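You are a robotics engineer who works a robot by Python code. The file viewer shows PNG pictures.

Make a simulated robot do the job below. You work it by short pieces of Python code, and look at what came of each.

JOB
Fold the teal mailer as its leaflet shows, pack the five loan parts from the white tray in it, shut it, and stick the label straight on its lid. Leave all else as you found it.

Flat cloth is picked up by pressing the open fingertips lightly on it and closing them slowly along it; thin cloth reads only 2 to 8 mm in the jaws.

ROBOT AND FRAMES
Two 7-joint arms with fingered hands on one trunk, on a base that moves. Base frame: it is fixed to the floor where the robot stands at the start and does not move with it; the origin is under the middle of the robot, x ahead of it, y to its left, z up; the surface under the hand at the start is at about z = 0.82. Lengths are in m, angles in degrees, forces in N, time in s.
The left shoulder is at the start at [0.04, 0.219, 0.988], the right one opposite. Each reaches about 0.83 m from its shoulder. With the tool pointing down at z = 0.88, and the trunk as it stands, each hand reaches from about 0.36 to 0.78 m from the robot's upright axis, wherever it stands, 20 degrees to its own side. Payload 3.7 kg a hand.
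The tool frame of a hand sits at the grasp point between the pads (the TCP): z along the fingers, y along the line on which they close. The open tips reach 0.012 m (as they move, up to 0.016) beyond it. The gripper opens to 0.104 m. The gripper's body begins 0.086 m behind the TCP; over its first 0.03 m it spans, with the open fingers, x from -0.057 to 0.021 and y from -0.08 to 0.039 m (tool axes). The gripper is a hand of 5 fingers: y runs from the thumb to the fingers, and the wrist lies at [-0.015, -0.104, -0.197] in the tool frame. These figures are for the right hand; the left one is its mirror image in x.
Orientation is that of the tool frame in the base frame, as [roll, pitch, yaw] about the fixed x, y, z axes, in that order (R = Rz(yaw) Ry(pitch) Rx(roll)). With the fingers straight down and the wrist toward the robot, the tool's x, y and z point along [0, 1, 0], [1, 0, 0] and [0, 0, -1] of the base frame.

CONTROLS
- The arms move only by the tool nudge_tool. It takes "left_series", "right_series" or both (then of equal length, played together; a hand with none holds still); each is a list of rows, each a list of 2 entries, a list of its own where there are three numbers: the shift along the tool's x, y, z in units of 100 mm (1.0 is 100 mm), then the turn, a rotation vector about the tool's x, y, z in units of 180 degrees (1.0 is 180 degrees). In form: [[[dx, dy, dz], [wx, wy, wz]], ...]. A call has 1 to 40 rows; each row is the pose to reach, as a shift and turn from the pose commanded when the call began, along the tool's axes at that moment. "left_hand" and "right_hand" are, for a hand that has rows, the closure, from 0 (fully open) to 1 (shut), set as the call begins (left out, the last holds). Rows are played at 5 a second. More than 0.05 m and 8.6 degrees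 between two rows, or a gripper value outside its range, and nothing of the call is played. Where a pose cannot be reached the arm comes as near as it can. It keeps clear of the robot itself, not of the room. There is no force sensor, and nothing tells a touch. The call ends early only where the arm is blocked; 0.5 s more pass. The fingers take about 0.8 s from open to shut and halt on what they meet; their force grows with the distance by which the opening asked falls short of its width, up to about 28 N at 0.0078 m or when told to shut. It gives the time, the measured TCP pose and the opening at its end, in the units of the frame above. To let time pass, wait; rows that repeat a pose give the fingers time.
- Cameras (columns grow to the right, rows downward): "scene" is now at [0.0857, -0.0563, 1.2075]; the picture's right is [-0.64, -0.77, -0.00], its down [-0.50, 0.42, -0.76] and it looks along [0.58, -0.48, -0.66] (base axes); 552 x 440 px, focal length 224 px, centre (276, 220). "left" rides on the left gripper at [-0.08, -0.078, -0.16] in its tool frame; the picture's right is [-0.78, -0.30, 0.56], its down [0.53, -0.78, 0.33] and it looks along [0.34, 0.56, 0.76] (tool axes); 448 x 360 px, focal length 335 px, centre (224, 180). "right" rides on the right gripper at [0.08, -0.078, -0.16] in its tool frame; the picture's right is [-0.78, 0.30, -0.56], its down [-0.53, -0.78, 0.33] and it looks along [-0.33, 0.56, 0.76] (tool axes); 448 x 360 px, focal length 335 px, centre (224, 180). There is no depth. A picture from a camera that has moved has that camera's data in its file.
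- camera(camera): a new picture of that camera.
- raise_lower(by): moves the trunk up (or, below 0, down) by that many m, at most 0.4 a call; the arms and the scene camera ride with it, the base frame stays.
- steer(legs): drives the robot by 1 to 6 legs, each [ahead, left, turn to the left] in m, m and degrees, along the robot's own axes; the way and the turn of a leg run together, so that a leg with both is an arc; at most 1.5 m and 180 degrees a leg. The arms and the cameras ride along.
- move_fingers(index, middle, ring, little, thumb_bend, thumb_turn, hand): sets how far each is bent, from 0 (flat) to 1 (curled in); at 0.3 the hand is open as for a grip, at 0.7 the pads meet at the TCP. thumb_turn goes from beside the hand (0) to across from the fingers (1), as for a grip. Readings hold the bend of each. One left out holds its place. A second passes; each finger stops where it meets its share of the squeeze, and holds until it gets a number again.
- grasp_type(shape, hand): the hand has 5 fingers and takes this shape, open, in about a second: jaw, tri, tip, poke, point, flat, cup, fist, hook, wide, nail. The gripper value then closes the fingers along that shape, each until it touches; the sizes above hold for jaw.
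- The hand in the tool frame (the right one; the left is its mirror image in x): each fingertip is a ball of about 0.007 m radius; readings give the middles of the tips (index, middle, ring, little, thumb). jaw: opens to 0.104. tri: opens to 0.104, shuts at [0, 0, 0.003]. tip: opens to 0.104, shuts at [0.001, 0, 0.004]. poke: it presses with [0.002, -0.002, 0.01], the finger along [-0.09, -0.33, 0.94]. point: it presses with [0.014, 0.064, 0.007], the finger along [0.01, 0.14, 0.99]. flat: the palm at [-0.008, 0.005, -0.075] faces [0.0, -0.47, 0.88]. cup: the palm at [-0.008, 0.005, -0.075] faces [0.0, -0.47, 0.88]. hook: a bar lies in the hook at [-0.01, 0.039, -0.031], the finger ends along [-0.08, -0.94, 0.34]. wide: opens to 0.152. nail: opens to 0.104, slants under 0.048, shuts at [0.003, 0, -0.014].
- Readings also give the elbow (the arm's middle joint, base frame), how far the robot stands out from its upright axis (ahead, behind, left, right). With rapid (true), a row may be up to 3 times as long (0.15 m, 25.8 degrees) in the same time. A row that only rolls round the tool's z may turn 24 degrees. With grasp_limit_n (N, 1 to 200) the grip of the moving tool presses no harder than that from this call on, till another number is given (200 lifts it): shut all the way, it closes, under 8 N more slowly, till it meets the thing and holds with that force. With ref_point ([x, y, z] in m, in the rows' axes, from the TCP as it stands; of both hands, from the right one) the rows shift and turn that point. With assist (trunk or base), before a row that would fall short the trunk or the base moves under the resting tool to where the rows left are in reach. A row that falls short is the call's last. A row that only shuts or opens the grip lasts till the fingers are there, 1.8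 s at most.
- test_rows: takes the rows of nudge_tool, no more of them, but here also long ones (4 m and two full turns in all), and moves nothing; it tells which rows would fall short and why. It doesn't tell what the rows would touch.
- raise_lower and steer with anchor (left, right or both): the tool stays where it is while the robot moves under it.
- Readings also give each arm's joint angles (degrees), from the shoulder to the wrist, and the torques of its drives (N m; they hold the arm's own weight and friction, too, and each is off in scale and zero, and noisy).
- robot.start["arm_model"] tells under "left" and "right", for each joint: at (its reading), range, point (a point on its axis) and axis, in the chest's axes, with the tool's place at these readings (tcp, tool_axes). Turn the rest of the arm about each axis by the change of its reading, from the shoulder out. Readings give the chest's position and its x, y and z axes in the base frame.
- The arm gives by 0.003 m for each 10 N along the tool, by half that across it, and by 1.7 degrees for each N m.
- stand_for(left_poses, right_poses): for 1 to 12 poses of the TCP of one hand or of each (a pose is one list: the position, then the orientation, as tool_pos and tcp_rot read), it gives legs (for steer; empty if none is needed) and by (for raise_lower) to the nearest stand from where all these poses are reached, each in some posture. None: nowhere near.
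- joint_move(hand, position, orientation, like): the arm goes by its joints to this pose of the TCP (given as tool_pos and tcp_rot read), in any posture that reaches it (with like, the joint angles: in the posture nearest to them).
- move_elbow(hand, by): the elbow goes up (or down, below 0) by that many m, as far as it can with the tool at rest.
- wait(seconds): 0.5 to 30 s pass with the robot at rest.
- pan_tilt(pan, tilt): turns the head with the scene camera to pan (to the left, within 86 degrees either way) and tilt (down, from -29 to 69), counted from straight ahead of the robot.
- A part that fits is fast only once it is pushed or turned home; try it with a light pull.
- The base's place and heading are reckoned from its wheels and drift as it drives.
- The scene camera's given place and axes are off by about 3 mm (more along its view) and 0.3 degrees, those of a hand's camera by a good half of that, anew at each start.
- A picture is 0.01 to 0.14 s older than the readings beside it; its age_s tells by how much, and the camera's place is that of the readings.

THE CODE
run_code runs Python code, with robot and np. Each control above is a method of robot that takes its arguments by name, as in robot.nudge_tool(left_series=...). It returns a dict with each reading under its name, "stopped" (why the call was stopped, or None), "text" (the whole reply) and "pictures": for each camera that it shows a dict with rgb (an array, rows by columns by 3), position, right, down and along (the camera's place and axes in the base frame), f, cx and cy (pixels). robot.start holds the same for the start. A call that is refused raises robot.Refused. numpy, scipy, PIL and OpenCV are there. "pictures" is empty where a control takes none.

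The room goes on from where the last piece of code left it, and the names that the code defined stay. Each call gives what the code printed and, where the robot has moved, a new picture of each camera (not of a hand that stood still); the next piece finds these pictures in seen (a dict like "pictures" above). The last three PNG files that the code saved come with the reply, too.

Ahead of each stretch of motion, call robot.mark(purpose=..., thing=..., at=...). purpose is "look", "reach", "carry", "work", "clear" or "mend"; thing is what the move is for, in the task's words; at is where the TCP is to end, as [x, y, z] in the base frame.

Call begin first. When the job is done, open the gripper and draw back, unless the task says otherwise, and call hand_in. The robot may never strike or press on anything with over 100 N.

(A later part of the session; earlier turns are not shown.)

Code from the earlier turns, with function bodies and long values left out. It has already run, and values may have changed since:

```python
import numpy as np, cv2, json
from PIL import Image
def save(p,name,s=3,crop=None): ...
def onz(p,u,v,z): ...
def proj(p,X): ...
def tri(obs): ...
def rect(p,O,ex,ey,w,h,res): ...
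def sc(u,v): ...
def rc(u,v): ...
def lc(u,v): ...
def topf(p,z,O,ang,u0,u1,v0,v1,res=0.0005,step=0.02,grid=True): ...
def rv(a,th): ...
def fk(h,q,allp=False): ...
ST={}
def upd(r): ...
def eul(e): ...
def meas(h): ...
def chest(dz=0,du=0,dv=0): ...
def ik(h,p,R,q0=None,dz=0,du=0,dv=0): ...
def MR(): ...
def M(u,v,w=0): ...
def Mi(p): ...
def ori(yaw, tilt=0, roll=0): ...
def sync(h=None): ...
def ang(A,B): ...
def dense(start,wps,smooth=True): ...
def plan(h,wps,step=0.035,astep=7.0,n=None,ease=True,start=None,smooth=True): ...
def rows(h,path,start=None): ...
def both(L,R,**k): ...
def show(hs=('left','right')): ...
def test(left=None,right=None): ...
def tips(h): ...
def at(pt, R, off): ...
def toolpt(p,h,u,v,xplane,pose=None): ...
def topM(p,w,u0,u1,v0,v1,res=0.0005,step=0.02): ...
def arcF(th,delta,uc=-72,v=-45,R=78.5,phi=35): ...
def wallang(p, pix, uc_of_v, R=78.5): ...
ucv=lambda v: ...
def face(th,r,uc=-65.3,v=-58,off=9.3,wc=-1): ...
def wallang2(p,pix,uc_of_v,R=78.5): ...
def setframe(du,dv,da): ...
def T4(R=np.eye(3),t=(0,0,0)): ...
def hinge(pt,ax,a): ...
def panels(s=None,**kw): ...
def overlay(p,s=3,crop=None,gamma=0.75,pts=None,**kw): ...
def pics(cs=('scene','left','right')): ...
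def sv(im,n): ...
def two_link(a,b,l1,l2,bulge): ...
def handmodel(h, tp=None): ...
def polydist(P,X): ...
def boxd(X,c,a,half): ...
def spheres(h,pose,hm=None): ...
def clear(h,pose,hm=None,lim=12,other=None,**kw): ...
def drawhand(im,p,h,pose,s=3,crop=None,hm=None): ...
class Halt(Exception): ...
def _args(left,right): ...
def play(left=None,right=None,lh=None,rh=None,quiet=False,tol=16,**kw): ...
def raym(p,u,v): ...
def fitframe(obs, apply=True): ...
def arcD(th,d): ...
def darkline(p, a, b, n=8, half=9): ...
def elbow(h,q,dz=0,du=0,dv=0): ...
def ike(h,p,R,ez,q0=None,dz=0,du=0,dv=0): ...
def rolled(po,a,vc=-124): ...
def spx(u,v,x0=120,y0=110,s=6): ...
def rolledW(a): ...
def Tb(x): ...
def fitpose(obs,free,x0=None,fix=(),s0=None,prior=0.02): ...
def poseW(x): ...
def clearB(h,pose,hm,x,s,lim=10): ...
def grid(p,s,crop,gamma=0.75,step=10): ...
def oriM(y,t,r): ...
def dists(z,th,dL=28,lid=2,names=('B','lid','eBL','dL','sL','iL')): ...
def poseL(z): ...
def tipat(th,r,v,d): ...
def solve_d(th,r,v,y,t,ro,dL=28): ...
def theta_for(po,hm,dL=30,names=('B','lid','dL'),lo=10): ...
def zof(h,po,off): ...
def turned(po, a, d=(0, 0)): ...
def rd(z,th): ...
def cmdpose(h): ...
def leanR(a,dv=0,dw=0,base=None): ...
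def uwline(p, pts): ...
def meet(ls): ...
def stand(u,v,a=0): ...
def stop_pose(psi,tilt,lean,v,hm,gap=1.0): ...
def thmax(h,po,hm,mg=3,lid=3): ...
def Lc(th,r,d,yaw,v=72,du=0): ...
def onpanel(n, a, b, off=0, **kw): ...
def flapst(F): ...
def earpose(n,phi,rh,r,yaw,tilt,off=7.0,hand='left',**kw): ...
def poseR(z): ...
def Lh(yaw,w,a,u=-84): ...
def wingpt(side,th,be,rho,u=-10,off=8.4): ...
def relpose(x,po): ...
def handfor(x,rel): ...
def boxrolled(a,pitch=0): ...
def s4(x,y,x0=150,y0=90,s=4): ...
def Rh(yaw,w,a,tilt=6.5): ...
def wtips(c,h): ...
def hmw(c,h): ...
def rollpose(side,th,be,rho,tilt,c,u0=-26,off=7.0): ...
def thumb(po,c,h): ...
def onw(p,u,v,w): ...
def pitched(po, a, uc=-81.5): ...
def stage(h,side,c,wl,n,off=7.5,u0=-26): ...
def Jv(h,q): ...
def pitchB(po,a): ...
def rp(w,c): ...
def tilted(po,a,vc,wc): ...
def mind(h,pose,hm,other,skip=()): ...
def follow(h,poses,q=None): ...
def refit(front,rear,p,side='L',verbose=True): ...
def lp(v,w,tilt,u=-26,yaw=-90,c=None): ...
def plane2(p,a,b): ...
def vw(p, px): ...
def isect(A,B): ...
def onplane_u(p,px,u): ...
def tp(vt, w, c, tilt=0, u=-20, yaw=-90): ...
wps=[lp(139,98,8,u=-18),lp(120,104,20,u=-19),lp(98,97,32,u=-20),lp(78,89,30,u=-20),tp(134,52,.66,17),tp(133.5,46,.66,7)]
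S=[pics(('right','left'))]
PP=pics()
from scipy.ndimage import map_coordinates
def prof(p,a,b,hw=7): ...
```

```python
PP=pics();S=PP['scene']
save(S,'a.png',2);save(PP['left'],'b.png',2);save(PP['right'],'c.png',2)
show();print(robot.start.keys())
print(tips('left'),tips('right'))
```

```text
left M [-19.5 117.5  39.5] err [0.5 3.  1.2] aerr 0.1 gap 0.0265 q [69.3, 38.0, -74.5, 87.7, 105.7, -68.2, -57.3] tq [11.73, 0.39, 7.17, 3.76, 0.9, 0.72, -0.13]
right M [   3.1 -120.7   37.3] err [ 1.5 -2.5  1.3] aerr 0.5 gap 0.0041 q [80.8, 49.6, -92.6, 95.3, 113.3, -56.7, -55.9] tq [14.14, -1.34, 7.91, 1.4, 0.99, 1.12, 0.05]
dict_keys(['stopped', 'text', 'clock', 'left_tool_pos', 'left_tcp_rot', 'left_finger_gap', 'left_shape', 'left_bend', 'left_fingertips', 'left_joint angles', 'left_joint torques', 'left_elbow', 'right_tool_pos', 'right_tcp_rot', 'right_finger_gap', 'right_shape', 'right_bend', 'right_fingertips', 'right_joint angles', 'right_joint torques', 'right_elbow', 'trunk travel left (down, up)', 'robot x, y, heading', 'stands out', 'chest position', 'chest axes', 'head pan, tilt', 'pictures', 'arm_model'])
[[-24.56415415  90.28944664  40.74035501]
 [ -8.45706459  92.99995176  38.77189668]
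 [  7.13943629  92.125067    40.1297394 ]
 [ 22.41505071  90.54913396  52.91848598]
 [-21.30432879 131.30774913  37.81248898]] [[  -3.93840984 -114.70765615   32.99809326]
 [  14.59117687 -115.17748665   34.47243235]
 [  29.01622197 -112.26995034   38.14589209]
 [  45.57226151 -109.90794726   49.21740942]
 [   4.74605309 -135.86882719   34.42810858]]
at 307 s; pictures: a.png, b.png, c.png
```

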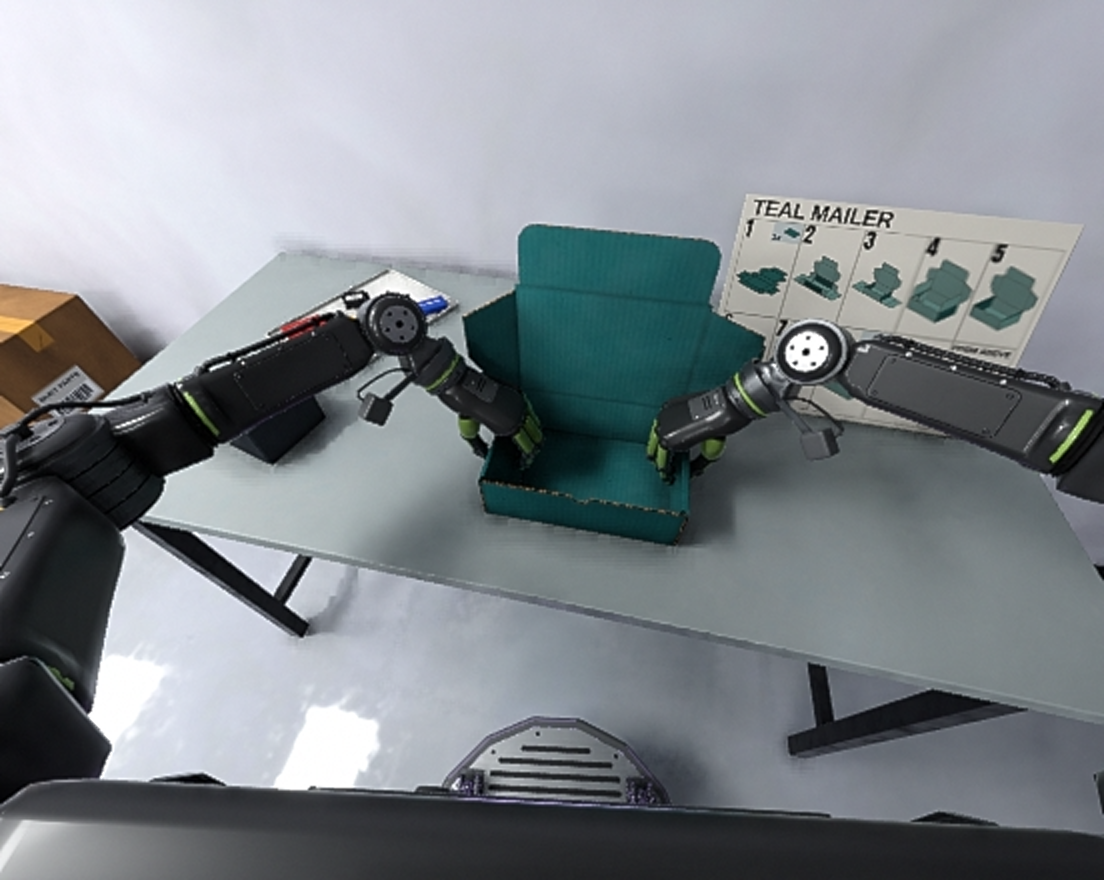

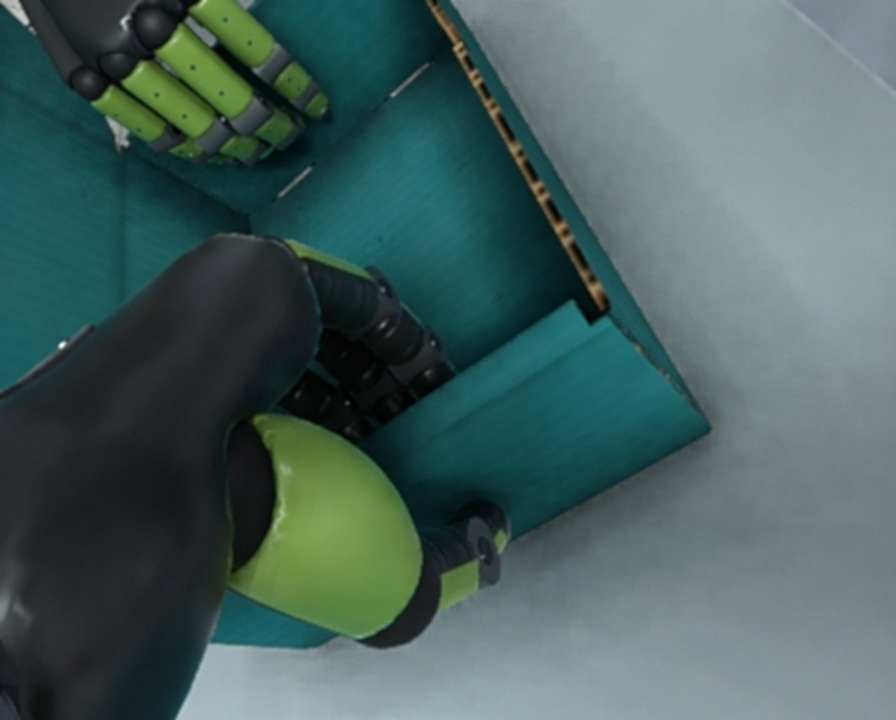

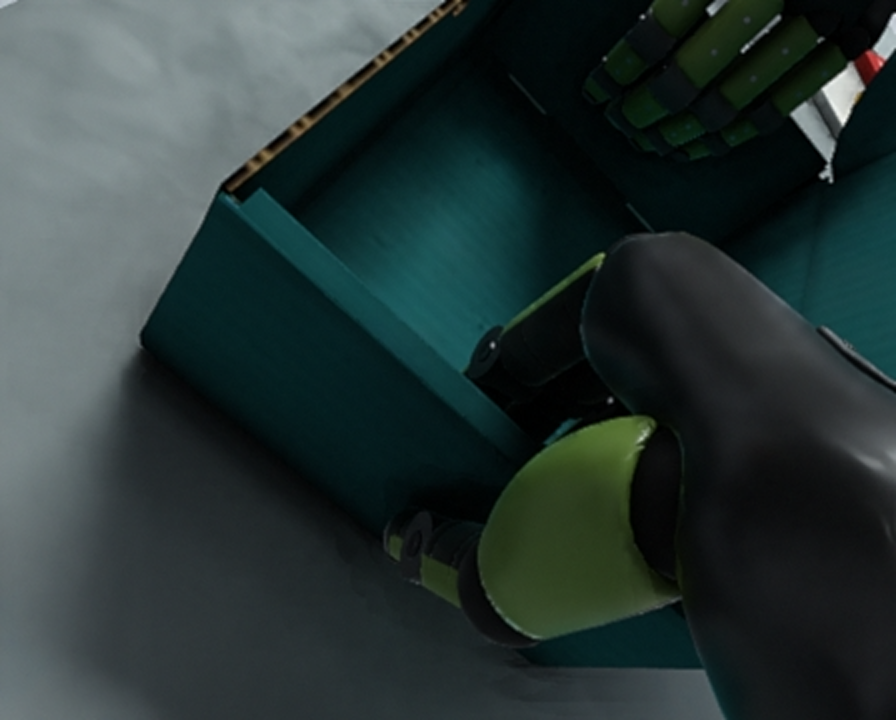

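```python
import os
print([f for f in os.listdir('.')][:80])
def avg(c,n=8):
    ps=[robot.camera(camera=c)['pictures'][c] for i in range(n)]
    p=dict(ps[0]);p['rgb']=np.mean([q['rgb'].astype(float) for q in ps],0).astype(np.uint8);print(c,np.std([q['rgb'].astype(float) for q in ps],0).mean());return p
PL=avg('left');PR=avg('right')
sv(grid(PL,10,(115,10,235,120),0.7),'a.png');sv(grid(PR,10,(235,20,355,130),0.45),'b.png')
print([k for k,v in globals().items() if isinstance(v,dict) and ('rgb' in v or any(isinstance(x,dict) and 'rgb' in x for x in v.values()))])
```

```text
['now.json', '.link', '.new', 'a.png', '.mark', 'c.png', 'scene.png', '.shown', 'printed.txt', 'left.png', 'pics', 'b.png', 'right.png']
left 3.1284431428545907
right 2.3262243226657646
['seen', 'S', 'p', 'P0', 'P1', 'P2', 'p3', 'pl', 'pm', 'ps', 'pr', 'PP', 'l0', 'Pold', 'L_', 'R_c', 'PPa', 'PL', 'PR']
at 307 s; pictures: a.png, b.png
```

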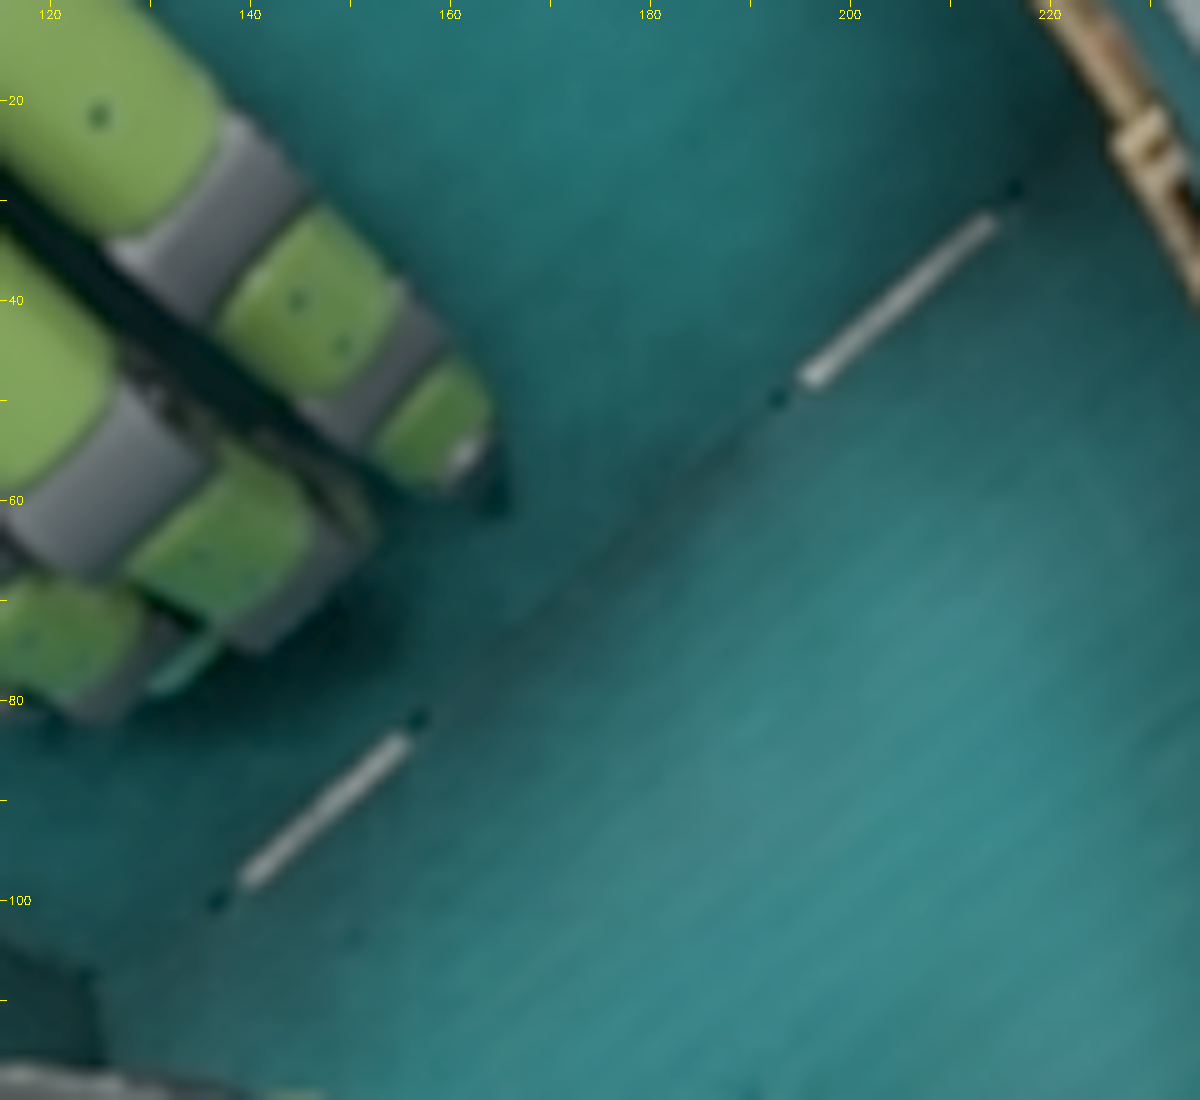

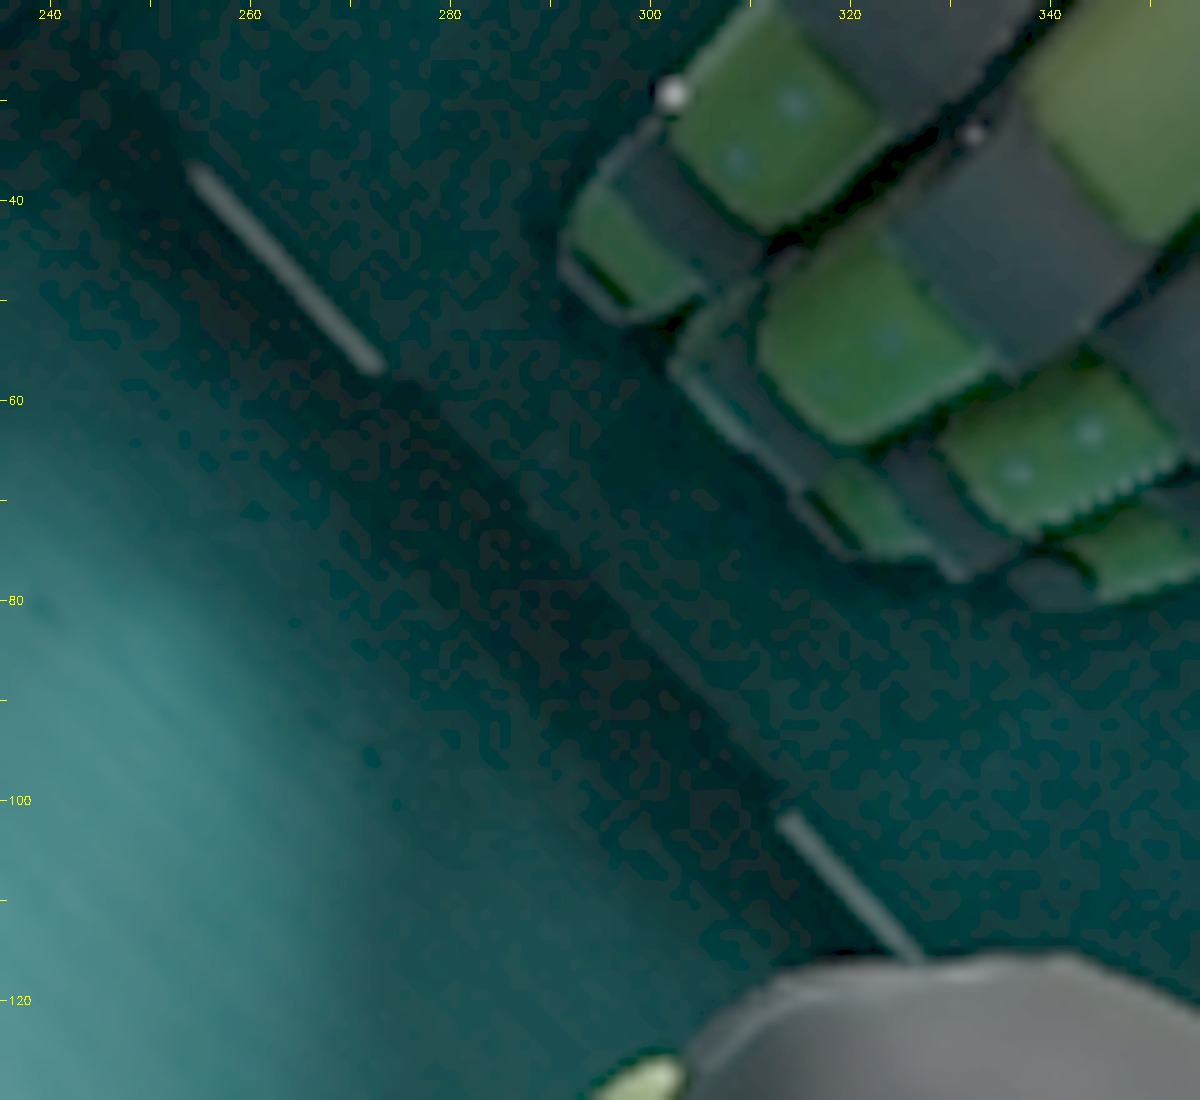

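```python
L=sorted(os.listdir('pics'));print(len(L),L[:10],L[-10:])
for k in ['P0','P1','P2','p3','pl','pm','ps','pr','l0','Pold','L_','R_c','PPa']:
    v=globals()[k]
    print(k, list(v.keys())[:10] , (np.round(Mi(np.array(v['position']))) if 'position' in v else {c:np.round(Mi(np.array(x['position']))) for c,x in v.items() if isinstance(x,dict)}))
```

```text
1406 ['000_left.json', '000_left.png', '000_right.json', '000_right.png', '000_scene.json', '000_scene.png', '001_left.json', '001_left.png', '001_right.json', '001_right.png'] ['732_right.json', '732_right.png', '733_right.json', '733_right.png', '734_right.json', '734_right.png', '735_right.json', '735_right.png', '736_right.json', '736_right.png']
P0 ['scene', 'right', 'left'] {'scene': array([-375.,  395.,  388.]), 'right': array([-206.,  202.,  377.]), 'left': array([-65., 337., 366.])}
P1 ['scene', 'left', 'right'] {'scene': array([-373.,  -25.,  527.]), 'left': array([-132.,  132.,  226.]), 'right': array([ -62., -208.,  195.])}
P2 ['scene', 'left', 'right'] {'scene': array([-330.,   43.,  524.]), 'left': array([-23., 202., 197.]), 'right': array([-206.,  -15.,  174.])}
p3 ['position', 'right', 'down', 'along', 'f', 'cx', 'cy', 'age_s', 'rgb'] [-185.   27.  150.]
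pl ['position', 'right', 'down', 'along', 'f', 'cx', 'cy', 'age_s', 'rgb'] [-99. 276. 234.]
pm ['position', 'right', 'down', 'along', 'f', 'cx', 'cy', 'age_s', 'rgb'] [-44.  47. 185.]
ps ['position', 'right', 'down', 'along', 'f', 'cx', 'cy', 'age_s', 'rgb'] [-373.  -24.  525.]
pr ['position', 'right', 'down', 'along', 'f', 'cx', 'cy', 'age_s', 'rgb'] [ -63. -208.  196.]
l0 ['position', 'right', 'down', 'along', 'f', 'cx', 'cy', 'age_s', 'rgb'] [-65. 337. 366.]
Pold ['scene', 'left', 'right'] {'scene': array([-332.,   43.,  525.]), 'left': array([ 76., 378., 167.]), 'right': array([-54., -51., 152.])}
L_ ['position', 'right', 'down', 'along', 'f', 'cx', 'cy', 'age_s', 'rgb'] [-208.  403.  171.]
R_c ['position', 'right', 'down', 'along', 'f', 'cx', 'cy', 'age_s', 'rgb'] [-201. -119.  204.]
PPa ['scene', 'left', 'right'] {'scene': array([-374.,  -26.,  525.]), 'left': array([-194.,  -57.,  203.]), 'right': array([ -71., -198.,  252.])}
at 307 s; pictures: none, as the robot has not moved
```

```python
import json
def ld(n,c):
    f='pics/%03d_%s'%(n,c)
    if not os.path.exists(f+'.png'): return None
    d=json.load(open(f+'.json'));d['rgb']=np.array(Image.open(f+'.png').convert('RGB'));return d
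print({k:v for k,v in ld(736,'right').items() if k!='rgb'})
last={}
for n in range(380,737):
    s=''
    for c in('left','right'):
        f='pics/%03d_%s.json'%(n,c)
        if os.path.exists(f):
            d=json.load(open(f));p=np.round(Mi(np.array(d['position']))).astype(int)
            if c not in last or np.abs(p-last[c]).max()>1: s+=' %s%s'%(c[0],p.tolist());last[c]=p
    if s: print(n,s,end=' | ')
```

```text
{'position': [0.3735, -0.6724, 1.0155], 'right': [0.7342, 0.3915, 0.5546], 'down': [0.627, -0.7044, -0.3328], 'along': [0.2604, 0.5921, -0.7627], 'f': 335.3, 'cx': 224.0, 'cy': 180.0, 'age_s': 0.087}
382  l[-194, -57, 203] | 383  r[-71, -198, 252] | 388  l[-197, -60, 203] | 389  r[-147, -206, 247] | 396  l[-197, -26, 227] | 397  r[-58, -467, 171] | 402  l[-188, -69, 205] | 403  r[-61, -424, 191] | 409  r[-69, -306, 226] | 415  r[-63, -415, 206] | 422  l[-214, 371, 244] | 423  r[-203, 34, 208] | 431  l[-208, 403, 171] | 432  r[-195, -1, 239] | 438  r[-201, -119, 204] | 443  l[-148, 403, 193] | 444  r[-202, -102, 195] | 449  l[-126, 261, 235] | 457  l[-138, 385, 186] | 463  l[-130, 228, 188] | 475  l[-130, 246, 198] | 476  r[-184, -102, 204] | 481  l[-127, 204, 205] | 487  l[-128, 193, 205] | 493  l[-128, 190, 206] | 494  r[-190, -103, 199] | 498  l[-127, 193, 200] | 504  l[-127, 188, 196] | 511  l[-125, 185, 195] | 516  r[-77, -201, 252] | 526  r[-87, -204, 195] | 531  l[-125, 185, 199] | 532  r[-91, -205, 189] | 539  l[-124, 192, 194] | 540  r[-96, -205, 184] | 551  r[-95, -276, 198] | 557  r[-99, -215, 203] | 559  l[-123, 190, 194] | 560  r[-97, -215, 203] | 565  r[-98, -212, 200] | 571  r[-97, -213, 202] | 576  r[-95, -207, 205] | 581  r[-97, -209, 202] | 586  r[-87, -208, 180] | 591  r[-87, -212, 181] | 596  l[-123, 193, 194] | 597  r[-84, -244, 166]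 | 602  l[-122, 190, 195] | 603  r[-84, -256, 159] | 611  l[-123, 192, 194] | 612  r[-86, -231, 182] | 617  r[-86, -221, 183] | 621  l[-124, 186, 197] | 622  r[-89, -217, 188] | 626  l[-121, 194, 193] | 631  l[-119, 163, 202] | 637  l[-119, 179, 197] | 638  r[-88, -215, 188] | 644  l[-120, 224, 180] | 649  l[-115, 161, 207] | 661  l[-132, 229, 189] | 662  r[-63, -208, 195] | 667  l[-132, 132, 226] | 673  l[-127, 147, 228] | 679  l[-111, 291, 211] | 685  l[-96, 321, 178] | 691  l[-97, 262, 251] | 692  r[-62, -210, 195] | 697  l[-99, 276, 234] | 698  r[-63, -208, 196] | 702  r[-61, -210, 194] | 703  l[-99, 198, 204] | 706  r[-62, -211, 196] | 707  l[-99, 192, 203] | 711  l[-98, 200, 197] | 716  r[-63, -209, 196] |
at 307 s; pictures: none, as the robot has not moved
```

```python
def nearest(n,c):
    for k in list(range(0,5))+[-1,-2,-3,-4,-5]:
        d=ld(n+k,c)
        if d is not None: d['n']=n+k;return d
def sheet(ns,c,crop,s,cols,gam,name):
    ims=[]
    for n in ns:
        d=nearest(n,c);x0,y0,x1,y1=crop
        im=cv2.resize(np.ascontiguousarray(d['rgb'][y0:y1,x0:x1]),None,fx=s,fy=s,interpolation=cv2.INTER_CUBIC)
        im=(255*(im/255.)**gam).astype(np.uint8);cv2.putText(im,str(d['n']),(5,20),0,0.7,(255,255,0),2);ims.append(im)
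    while len(ims)%cols: ims.append(ims[0]*0)
    sv(np.vstack([np.hstack(ims[i:i+cols]) for i in range(0,len(ims),cols)]),name)
sheet([559,565,571,576,581,586,591,596,602,611,617,621],'left',(100,0,300,150),2.4,3,0.7,'a.png')
sheet([476,481,487,494,498,504,511,516,526,532,540,551],'right',(0,0,448,360),1.1,3,0.5,'b.png')
```

```text
at 307 s; pictures: a.png, b.png
```

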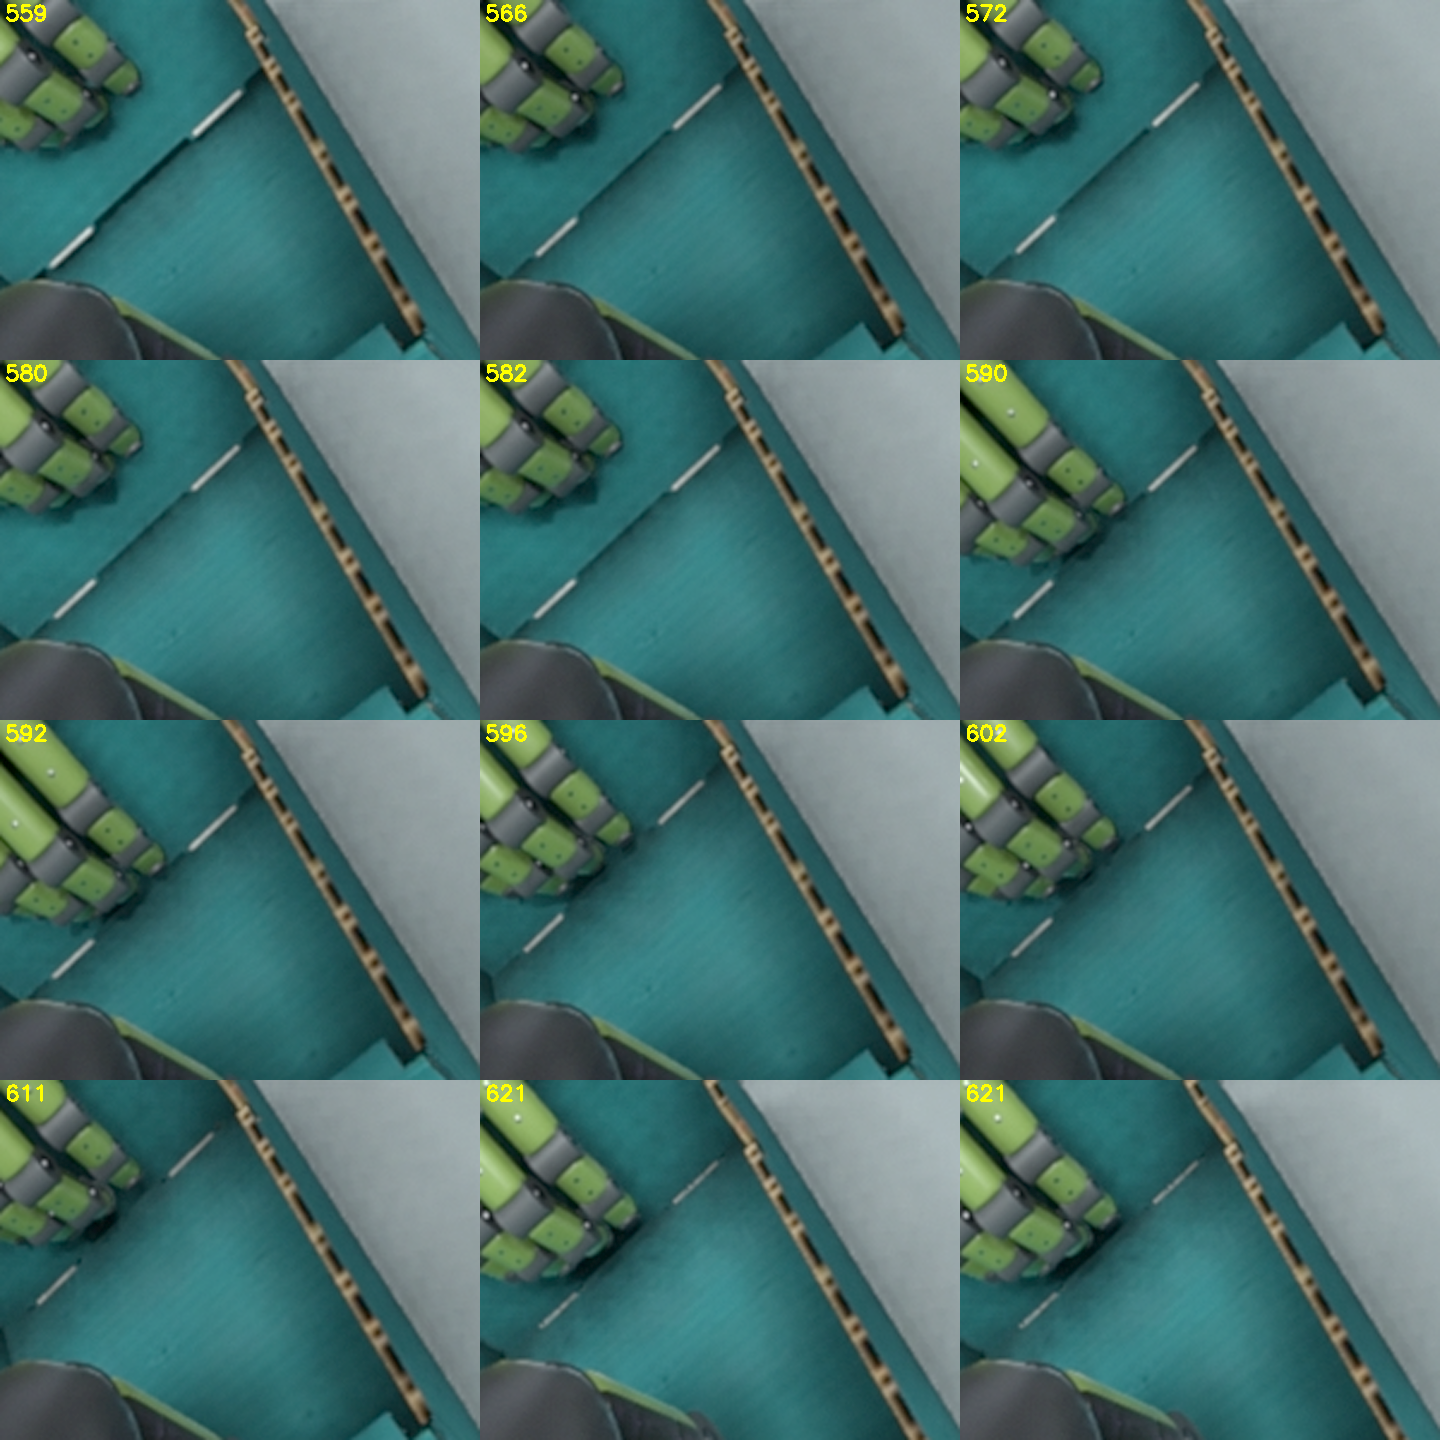

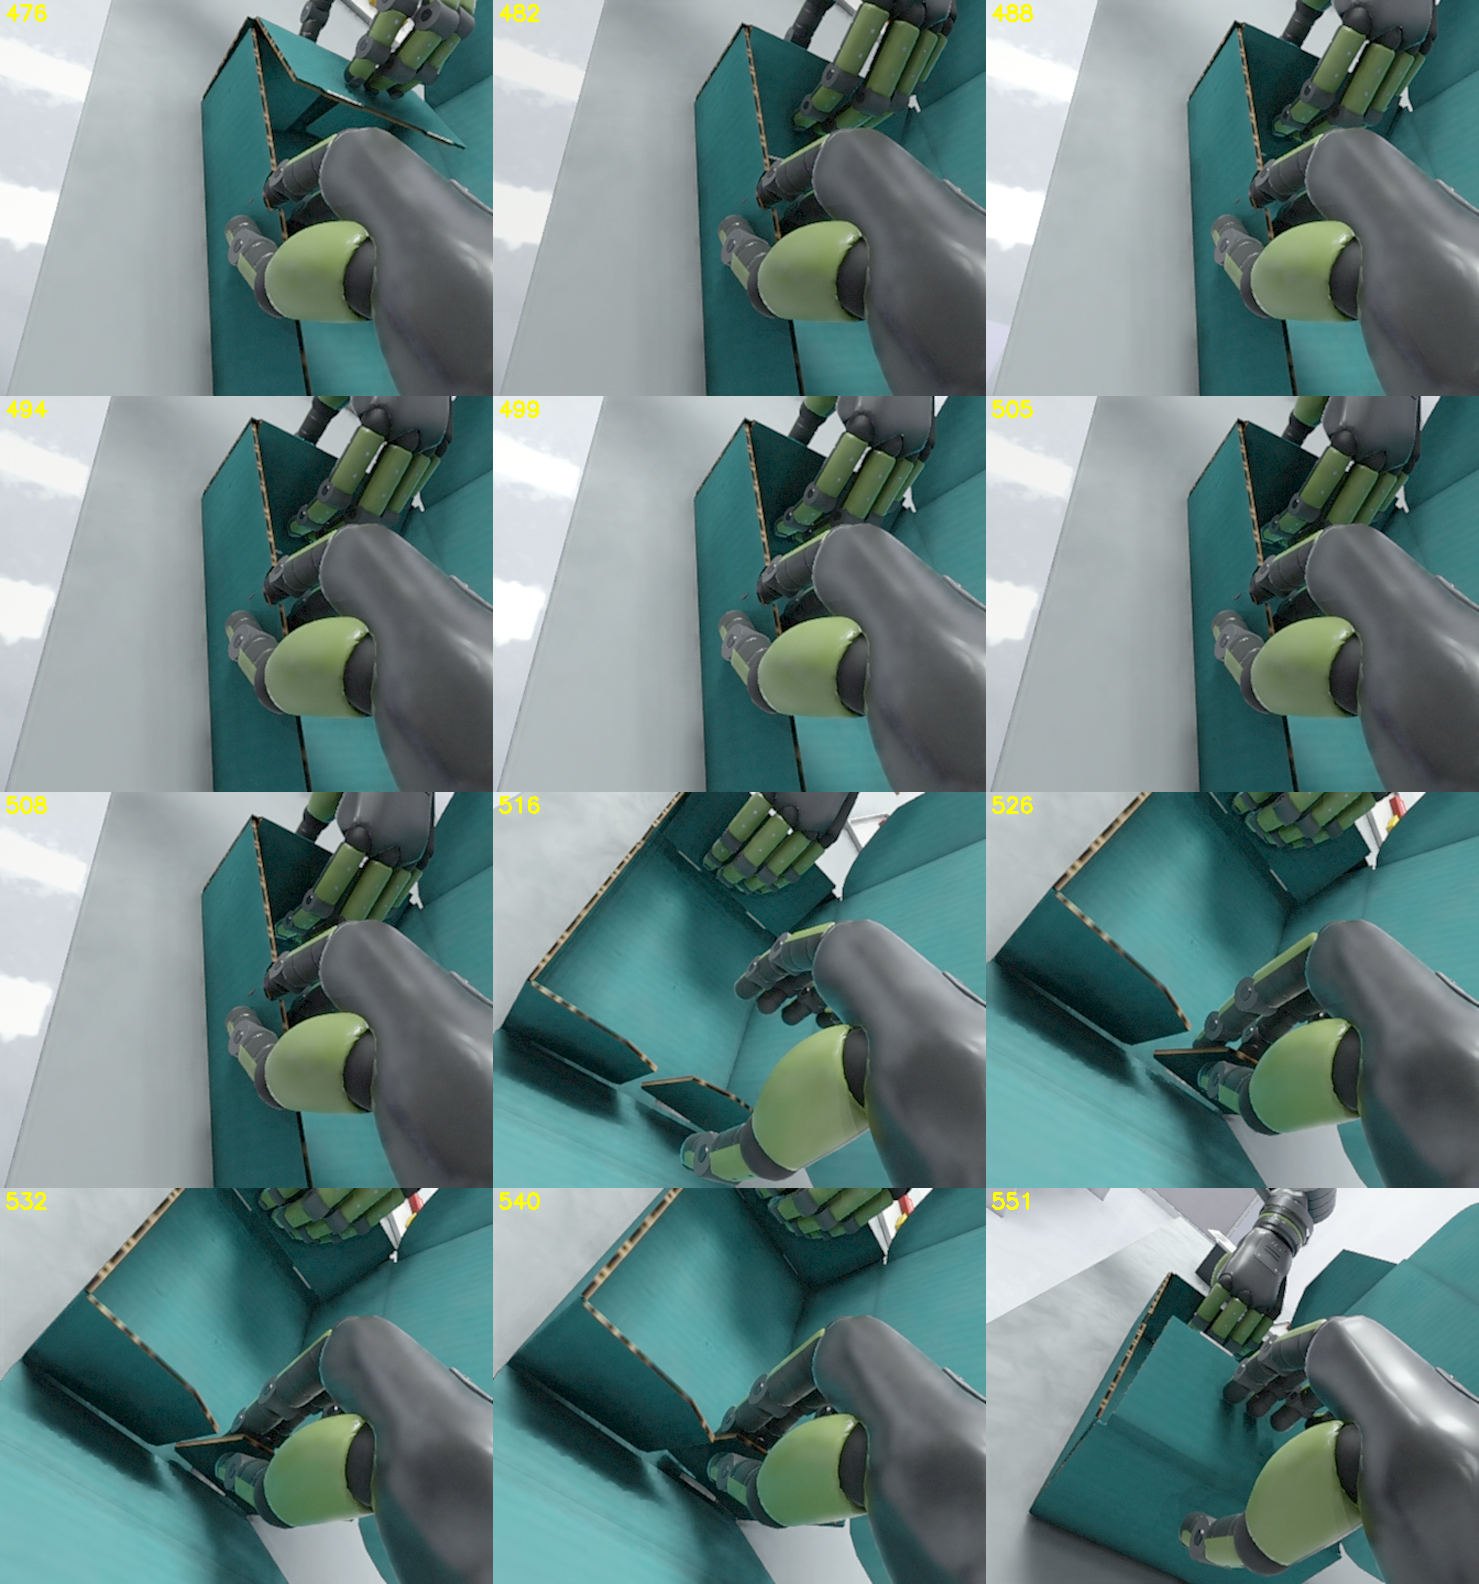

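```python
def tabsheet(ns,c,pt,hw,s,cols,gam,name,hh=None):
    ims=[];hh=hh or hw
    for n in ns:
        d=nearest(n,c)
        for k in('position','right','down','along'): d[k]=np.array(d[k])
        q=np.array(proj(d,M(*pt))).ravel();x0=int(q[0]-hw);y0=int(q[1]-hh)
        big=cv2.copyMakeBorder(d['rgb'],300,300,300,300,cv2.BORDER_CONSTANT)
        x0=int(np.clip(x0,-299,600));y0=int(np.clip(y0,-299,500))
        im=cv2.resize(np.ascontiguousarray(big[y0+300:y0+300+2*hh,x0+300:x0+300+2*hw]),None,fx=s,fy=s,interpolation=cv2.INTER_CUBIC)
        im=(255*(im/255.)**gam).astype(np.uint8);cv2.putText(im,str(d['n']),(5,20),0,0.7,(255,255,0),2);ims.append(im)
    while len(ims)%cols: ims.append(ims[0]*0)
    sv(np.vstack([np.hstack(ims[i:i+cols]) for i in range(0,len(ims),cols)]),name)
tabsheet([559,572,592,596,602,611,621,626,631,637,644,649,661,667,673,679,691,697,703,707,711,716],'left',(-45,-116,2),32,4,6,0.7,'a.png')
tabsheet([516,526,532,540,557,565,571,576,581,586,591,612,617,622,627,632,638,645,650,656,662,668,674,680,686,692,698,702,706,712,716],'right',(-45,110,2),32,4,6,0.45,'b.png')
```

```text
at 307 s; pictures: a.png, b.png
```

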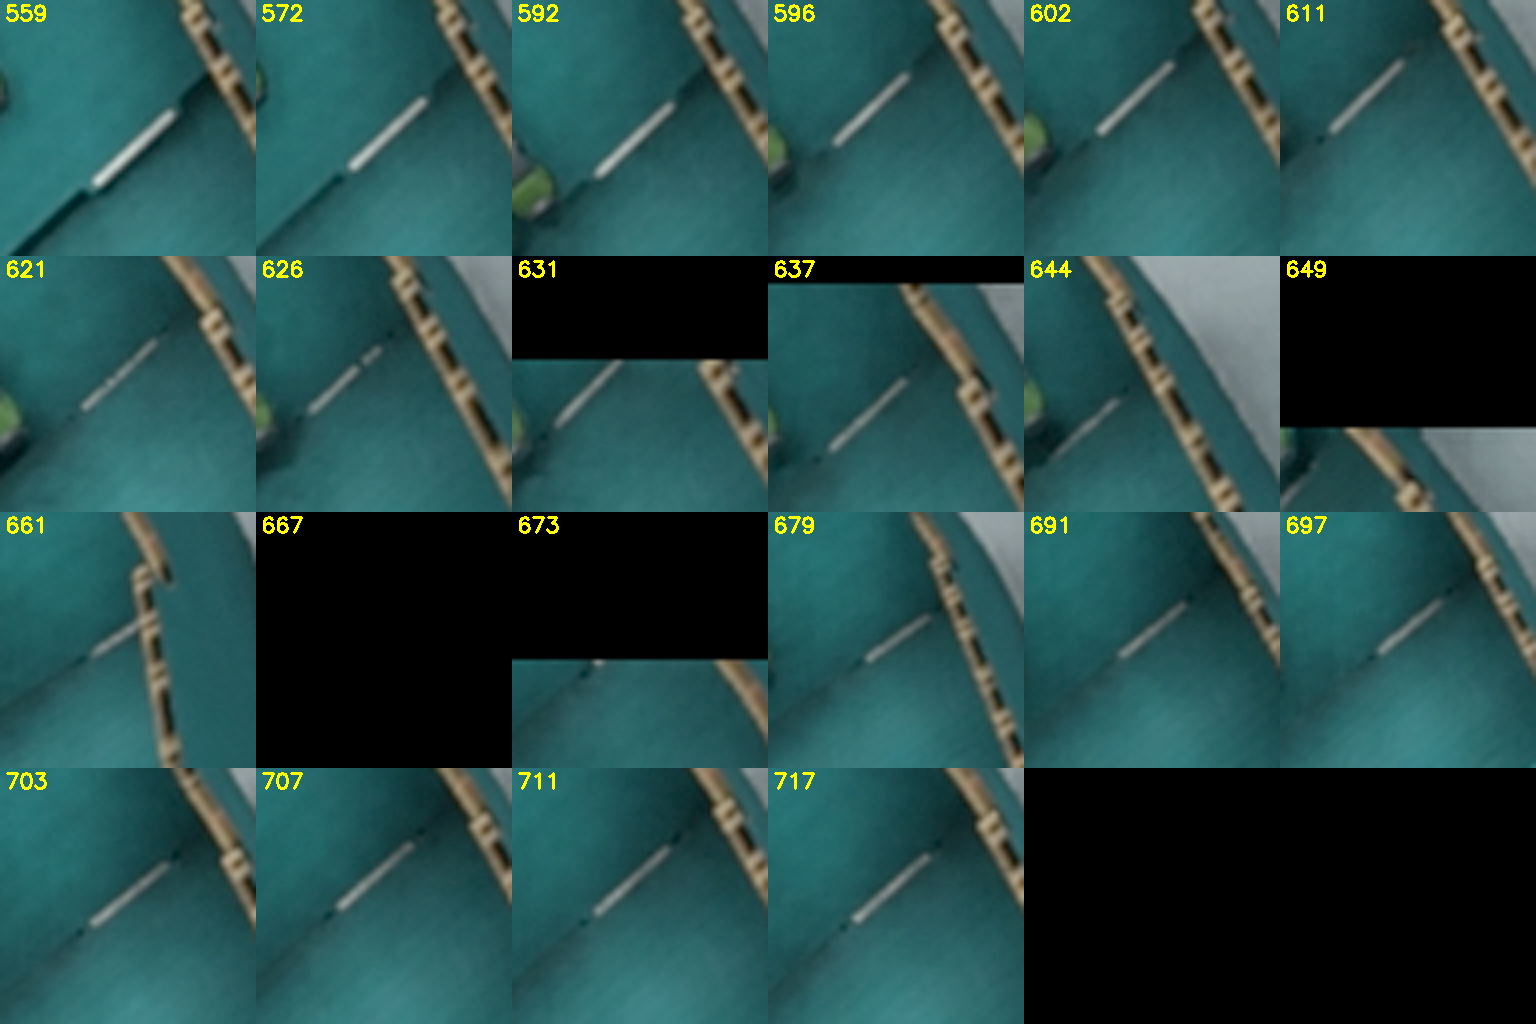

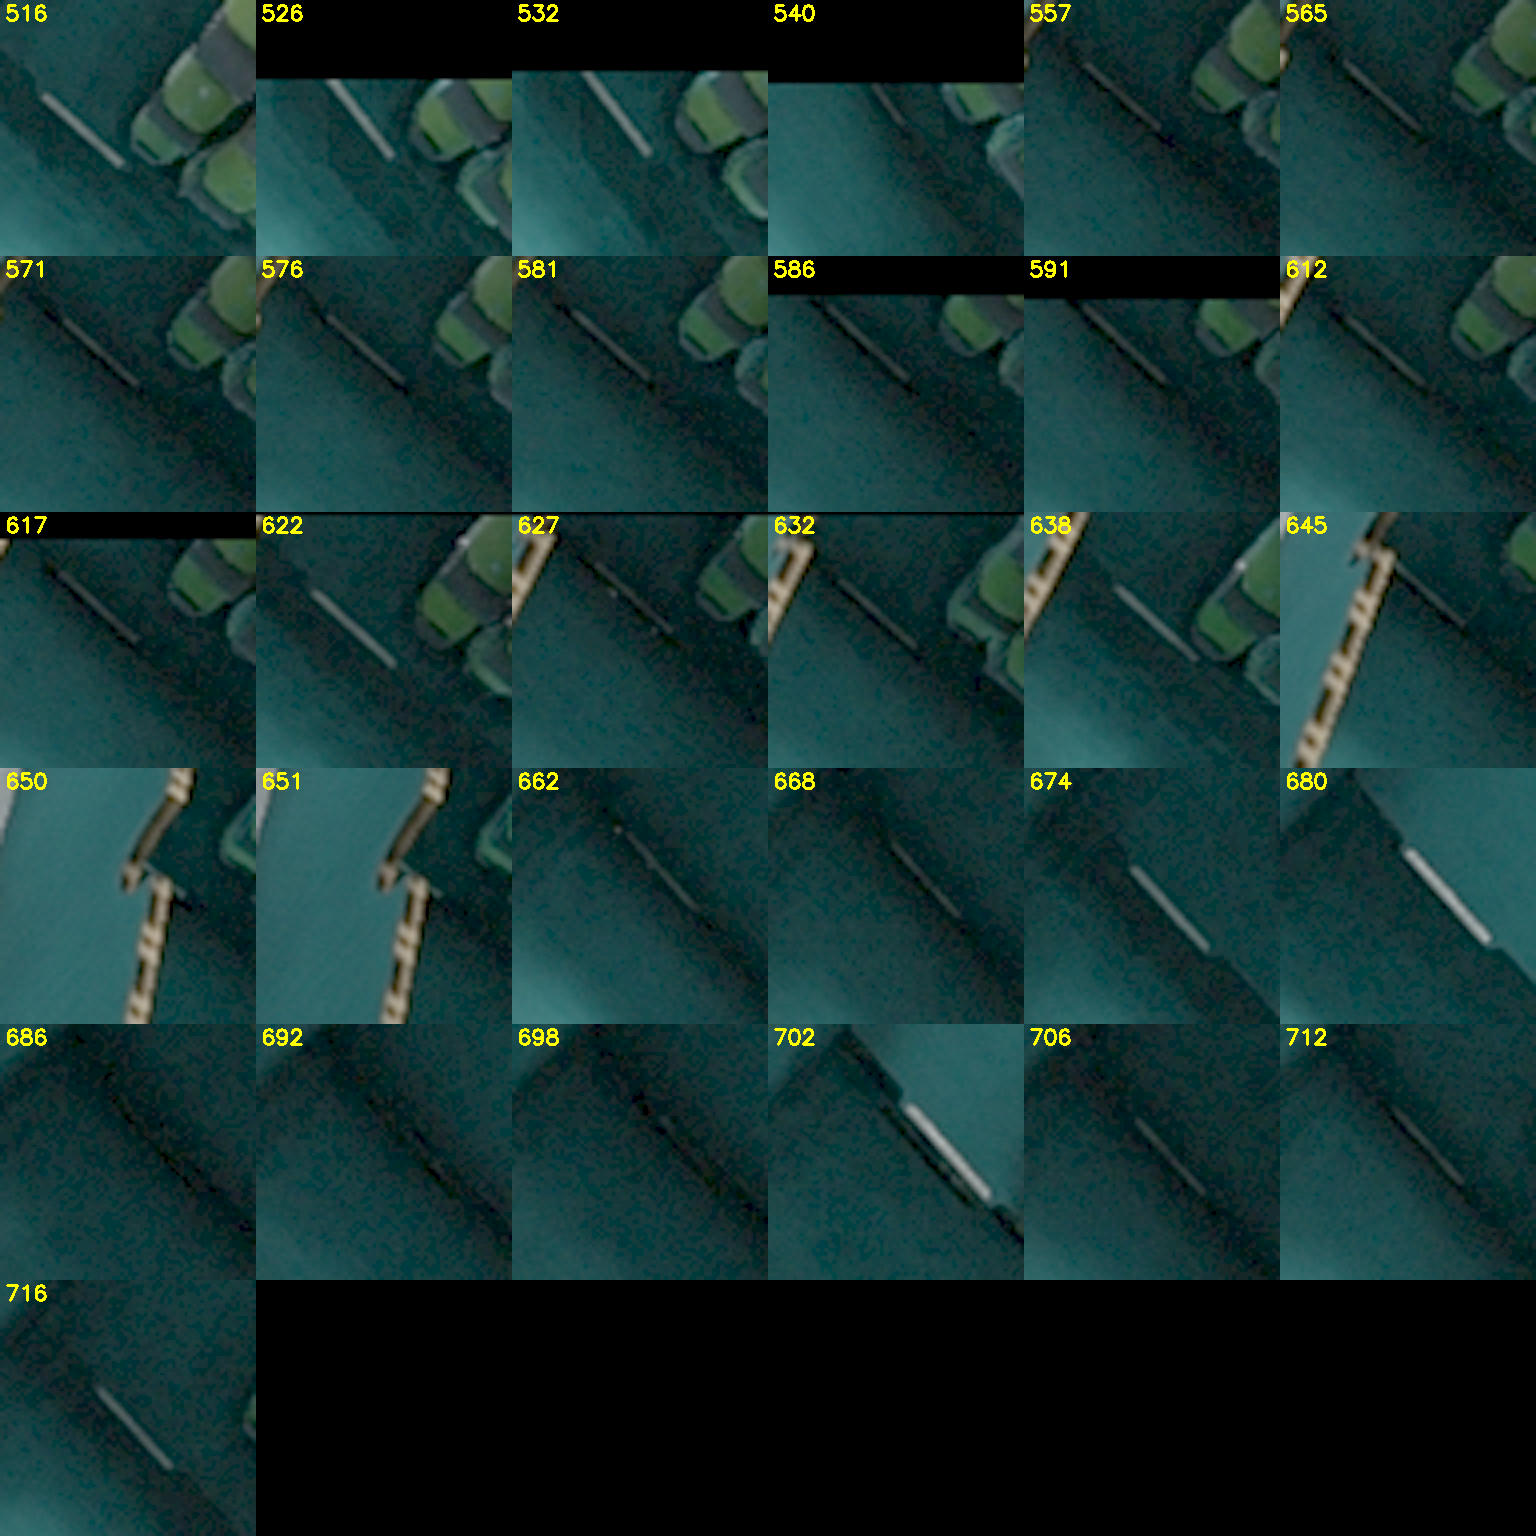

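```python
def ldn(n,c):
    d=nearest(n,c)
    for k in('position','right','down','along'): d[k]=np.array(d[k])
    return d
def avgn(n,c,span=4):
    d=ldn(n,c);ims=[]
    for k in range(d['n'],d['n']+span+1):
        e=ld(k,c)
        if e is not None and np.abs(np.array(e['position'])-d['position']).max()<1e-4 and np.abs(e['rgb'].astype(float)-d['rgb']).mean()<5.5: ims.append(e['rgb'].astype(float))
    d['rgb']=np.mean(ims,0).astype(np.uint8);d['k']=len(ims);return d
ims=[]
for n,c,pt in[(516,'right',(-45,100,4)),(680,'right',(-45,70,20)),(702,'right',(-45,70,20)),(716,'right',(-45,90,8)),(559,'left',(-45,-90,8)),(572,'left',(-45,-100,4))]:
    d=avgn(n,c);q=np.array(proj(d,M(*pt))).ravel();x0=max(0,int(q[0]-30));y0=max(0,int(q[1]-30))
    im=grid(d,8,(x0,y0,x0+60,y0+60),0.55);cv2.putText(im,'%d k%d'%(d['n'],d['k']),(200,460),0,0.7,(255,255,0),2);ims.append(im)
sv(np.vstack([np.hstack(ims[:3]),np.hstack(ims[3:])]),'a.png')
sheet([382,388,396,402,422,431,443,449,457,463,475,481],'left',(0,0,448,360),1.1,3,0.7,'b.png')
sheet([383,389,397,403,409,415,423,432,438,444,450,464],'right',(0,0,448,360),1.1,3,0.6,'c.png')
```

```text
at 307 s; pictures: a.png, b.png, c.png
```

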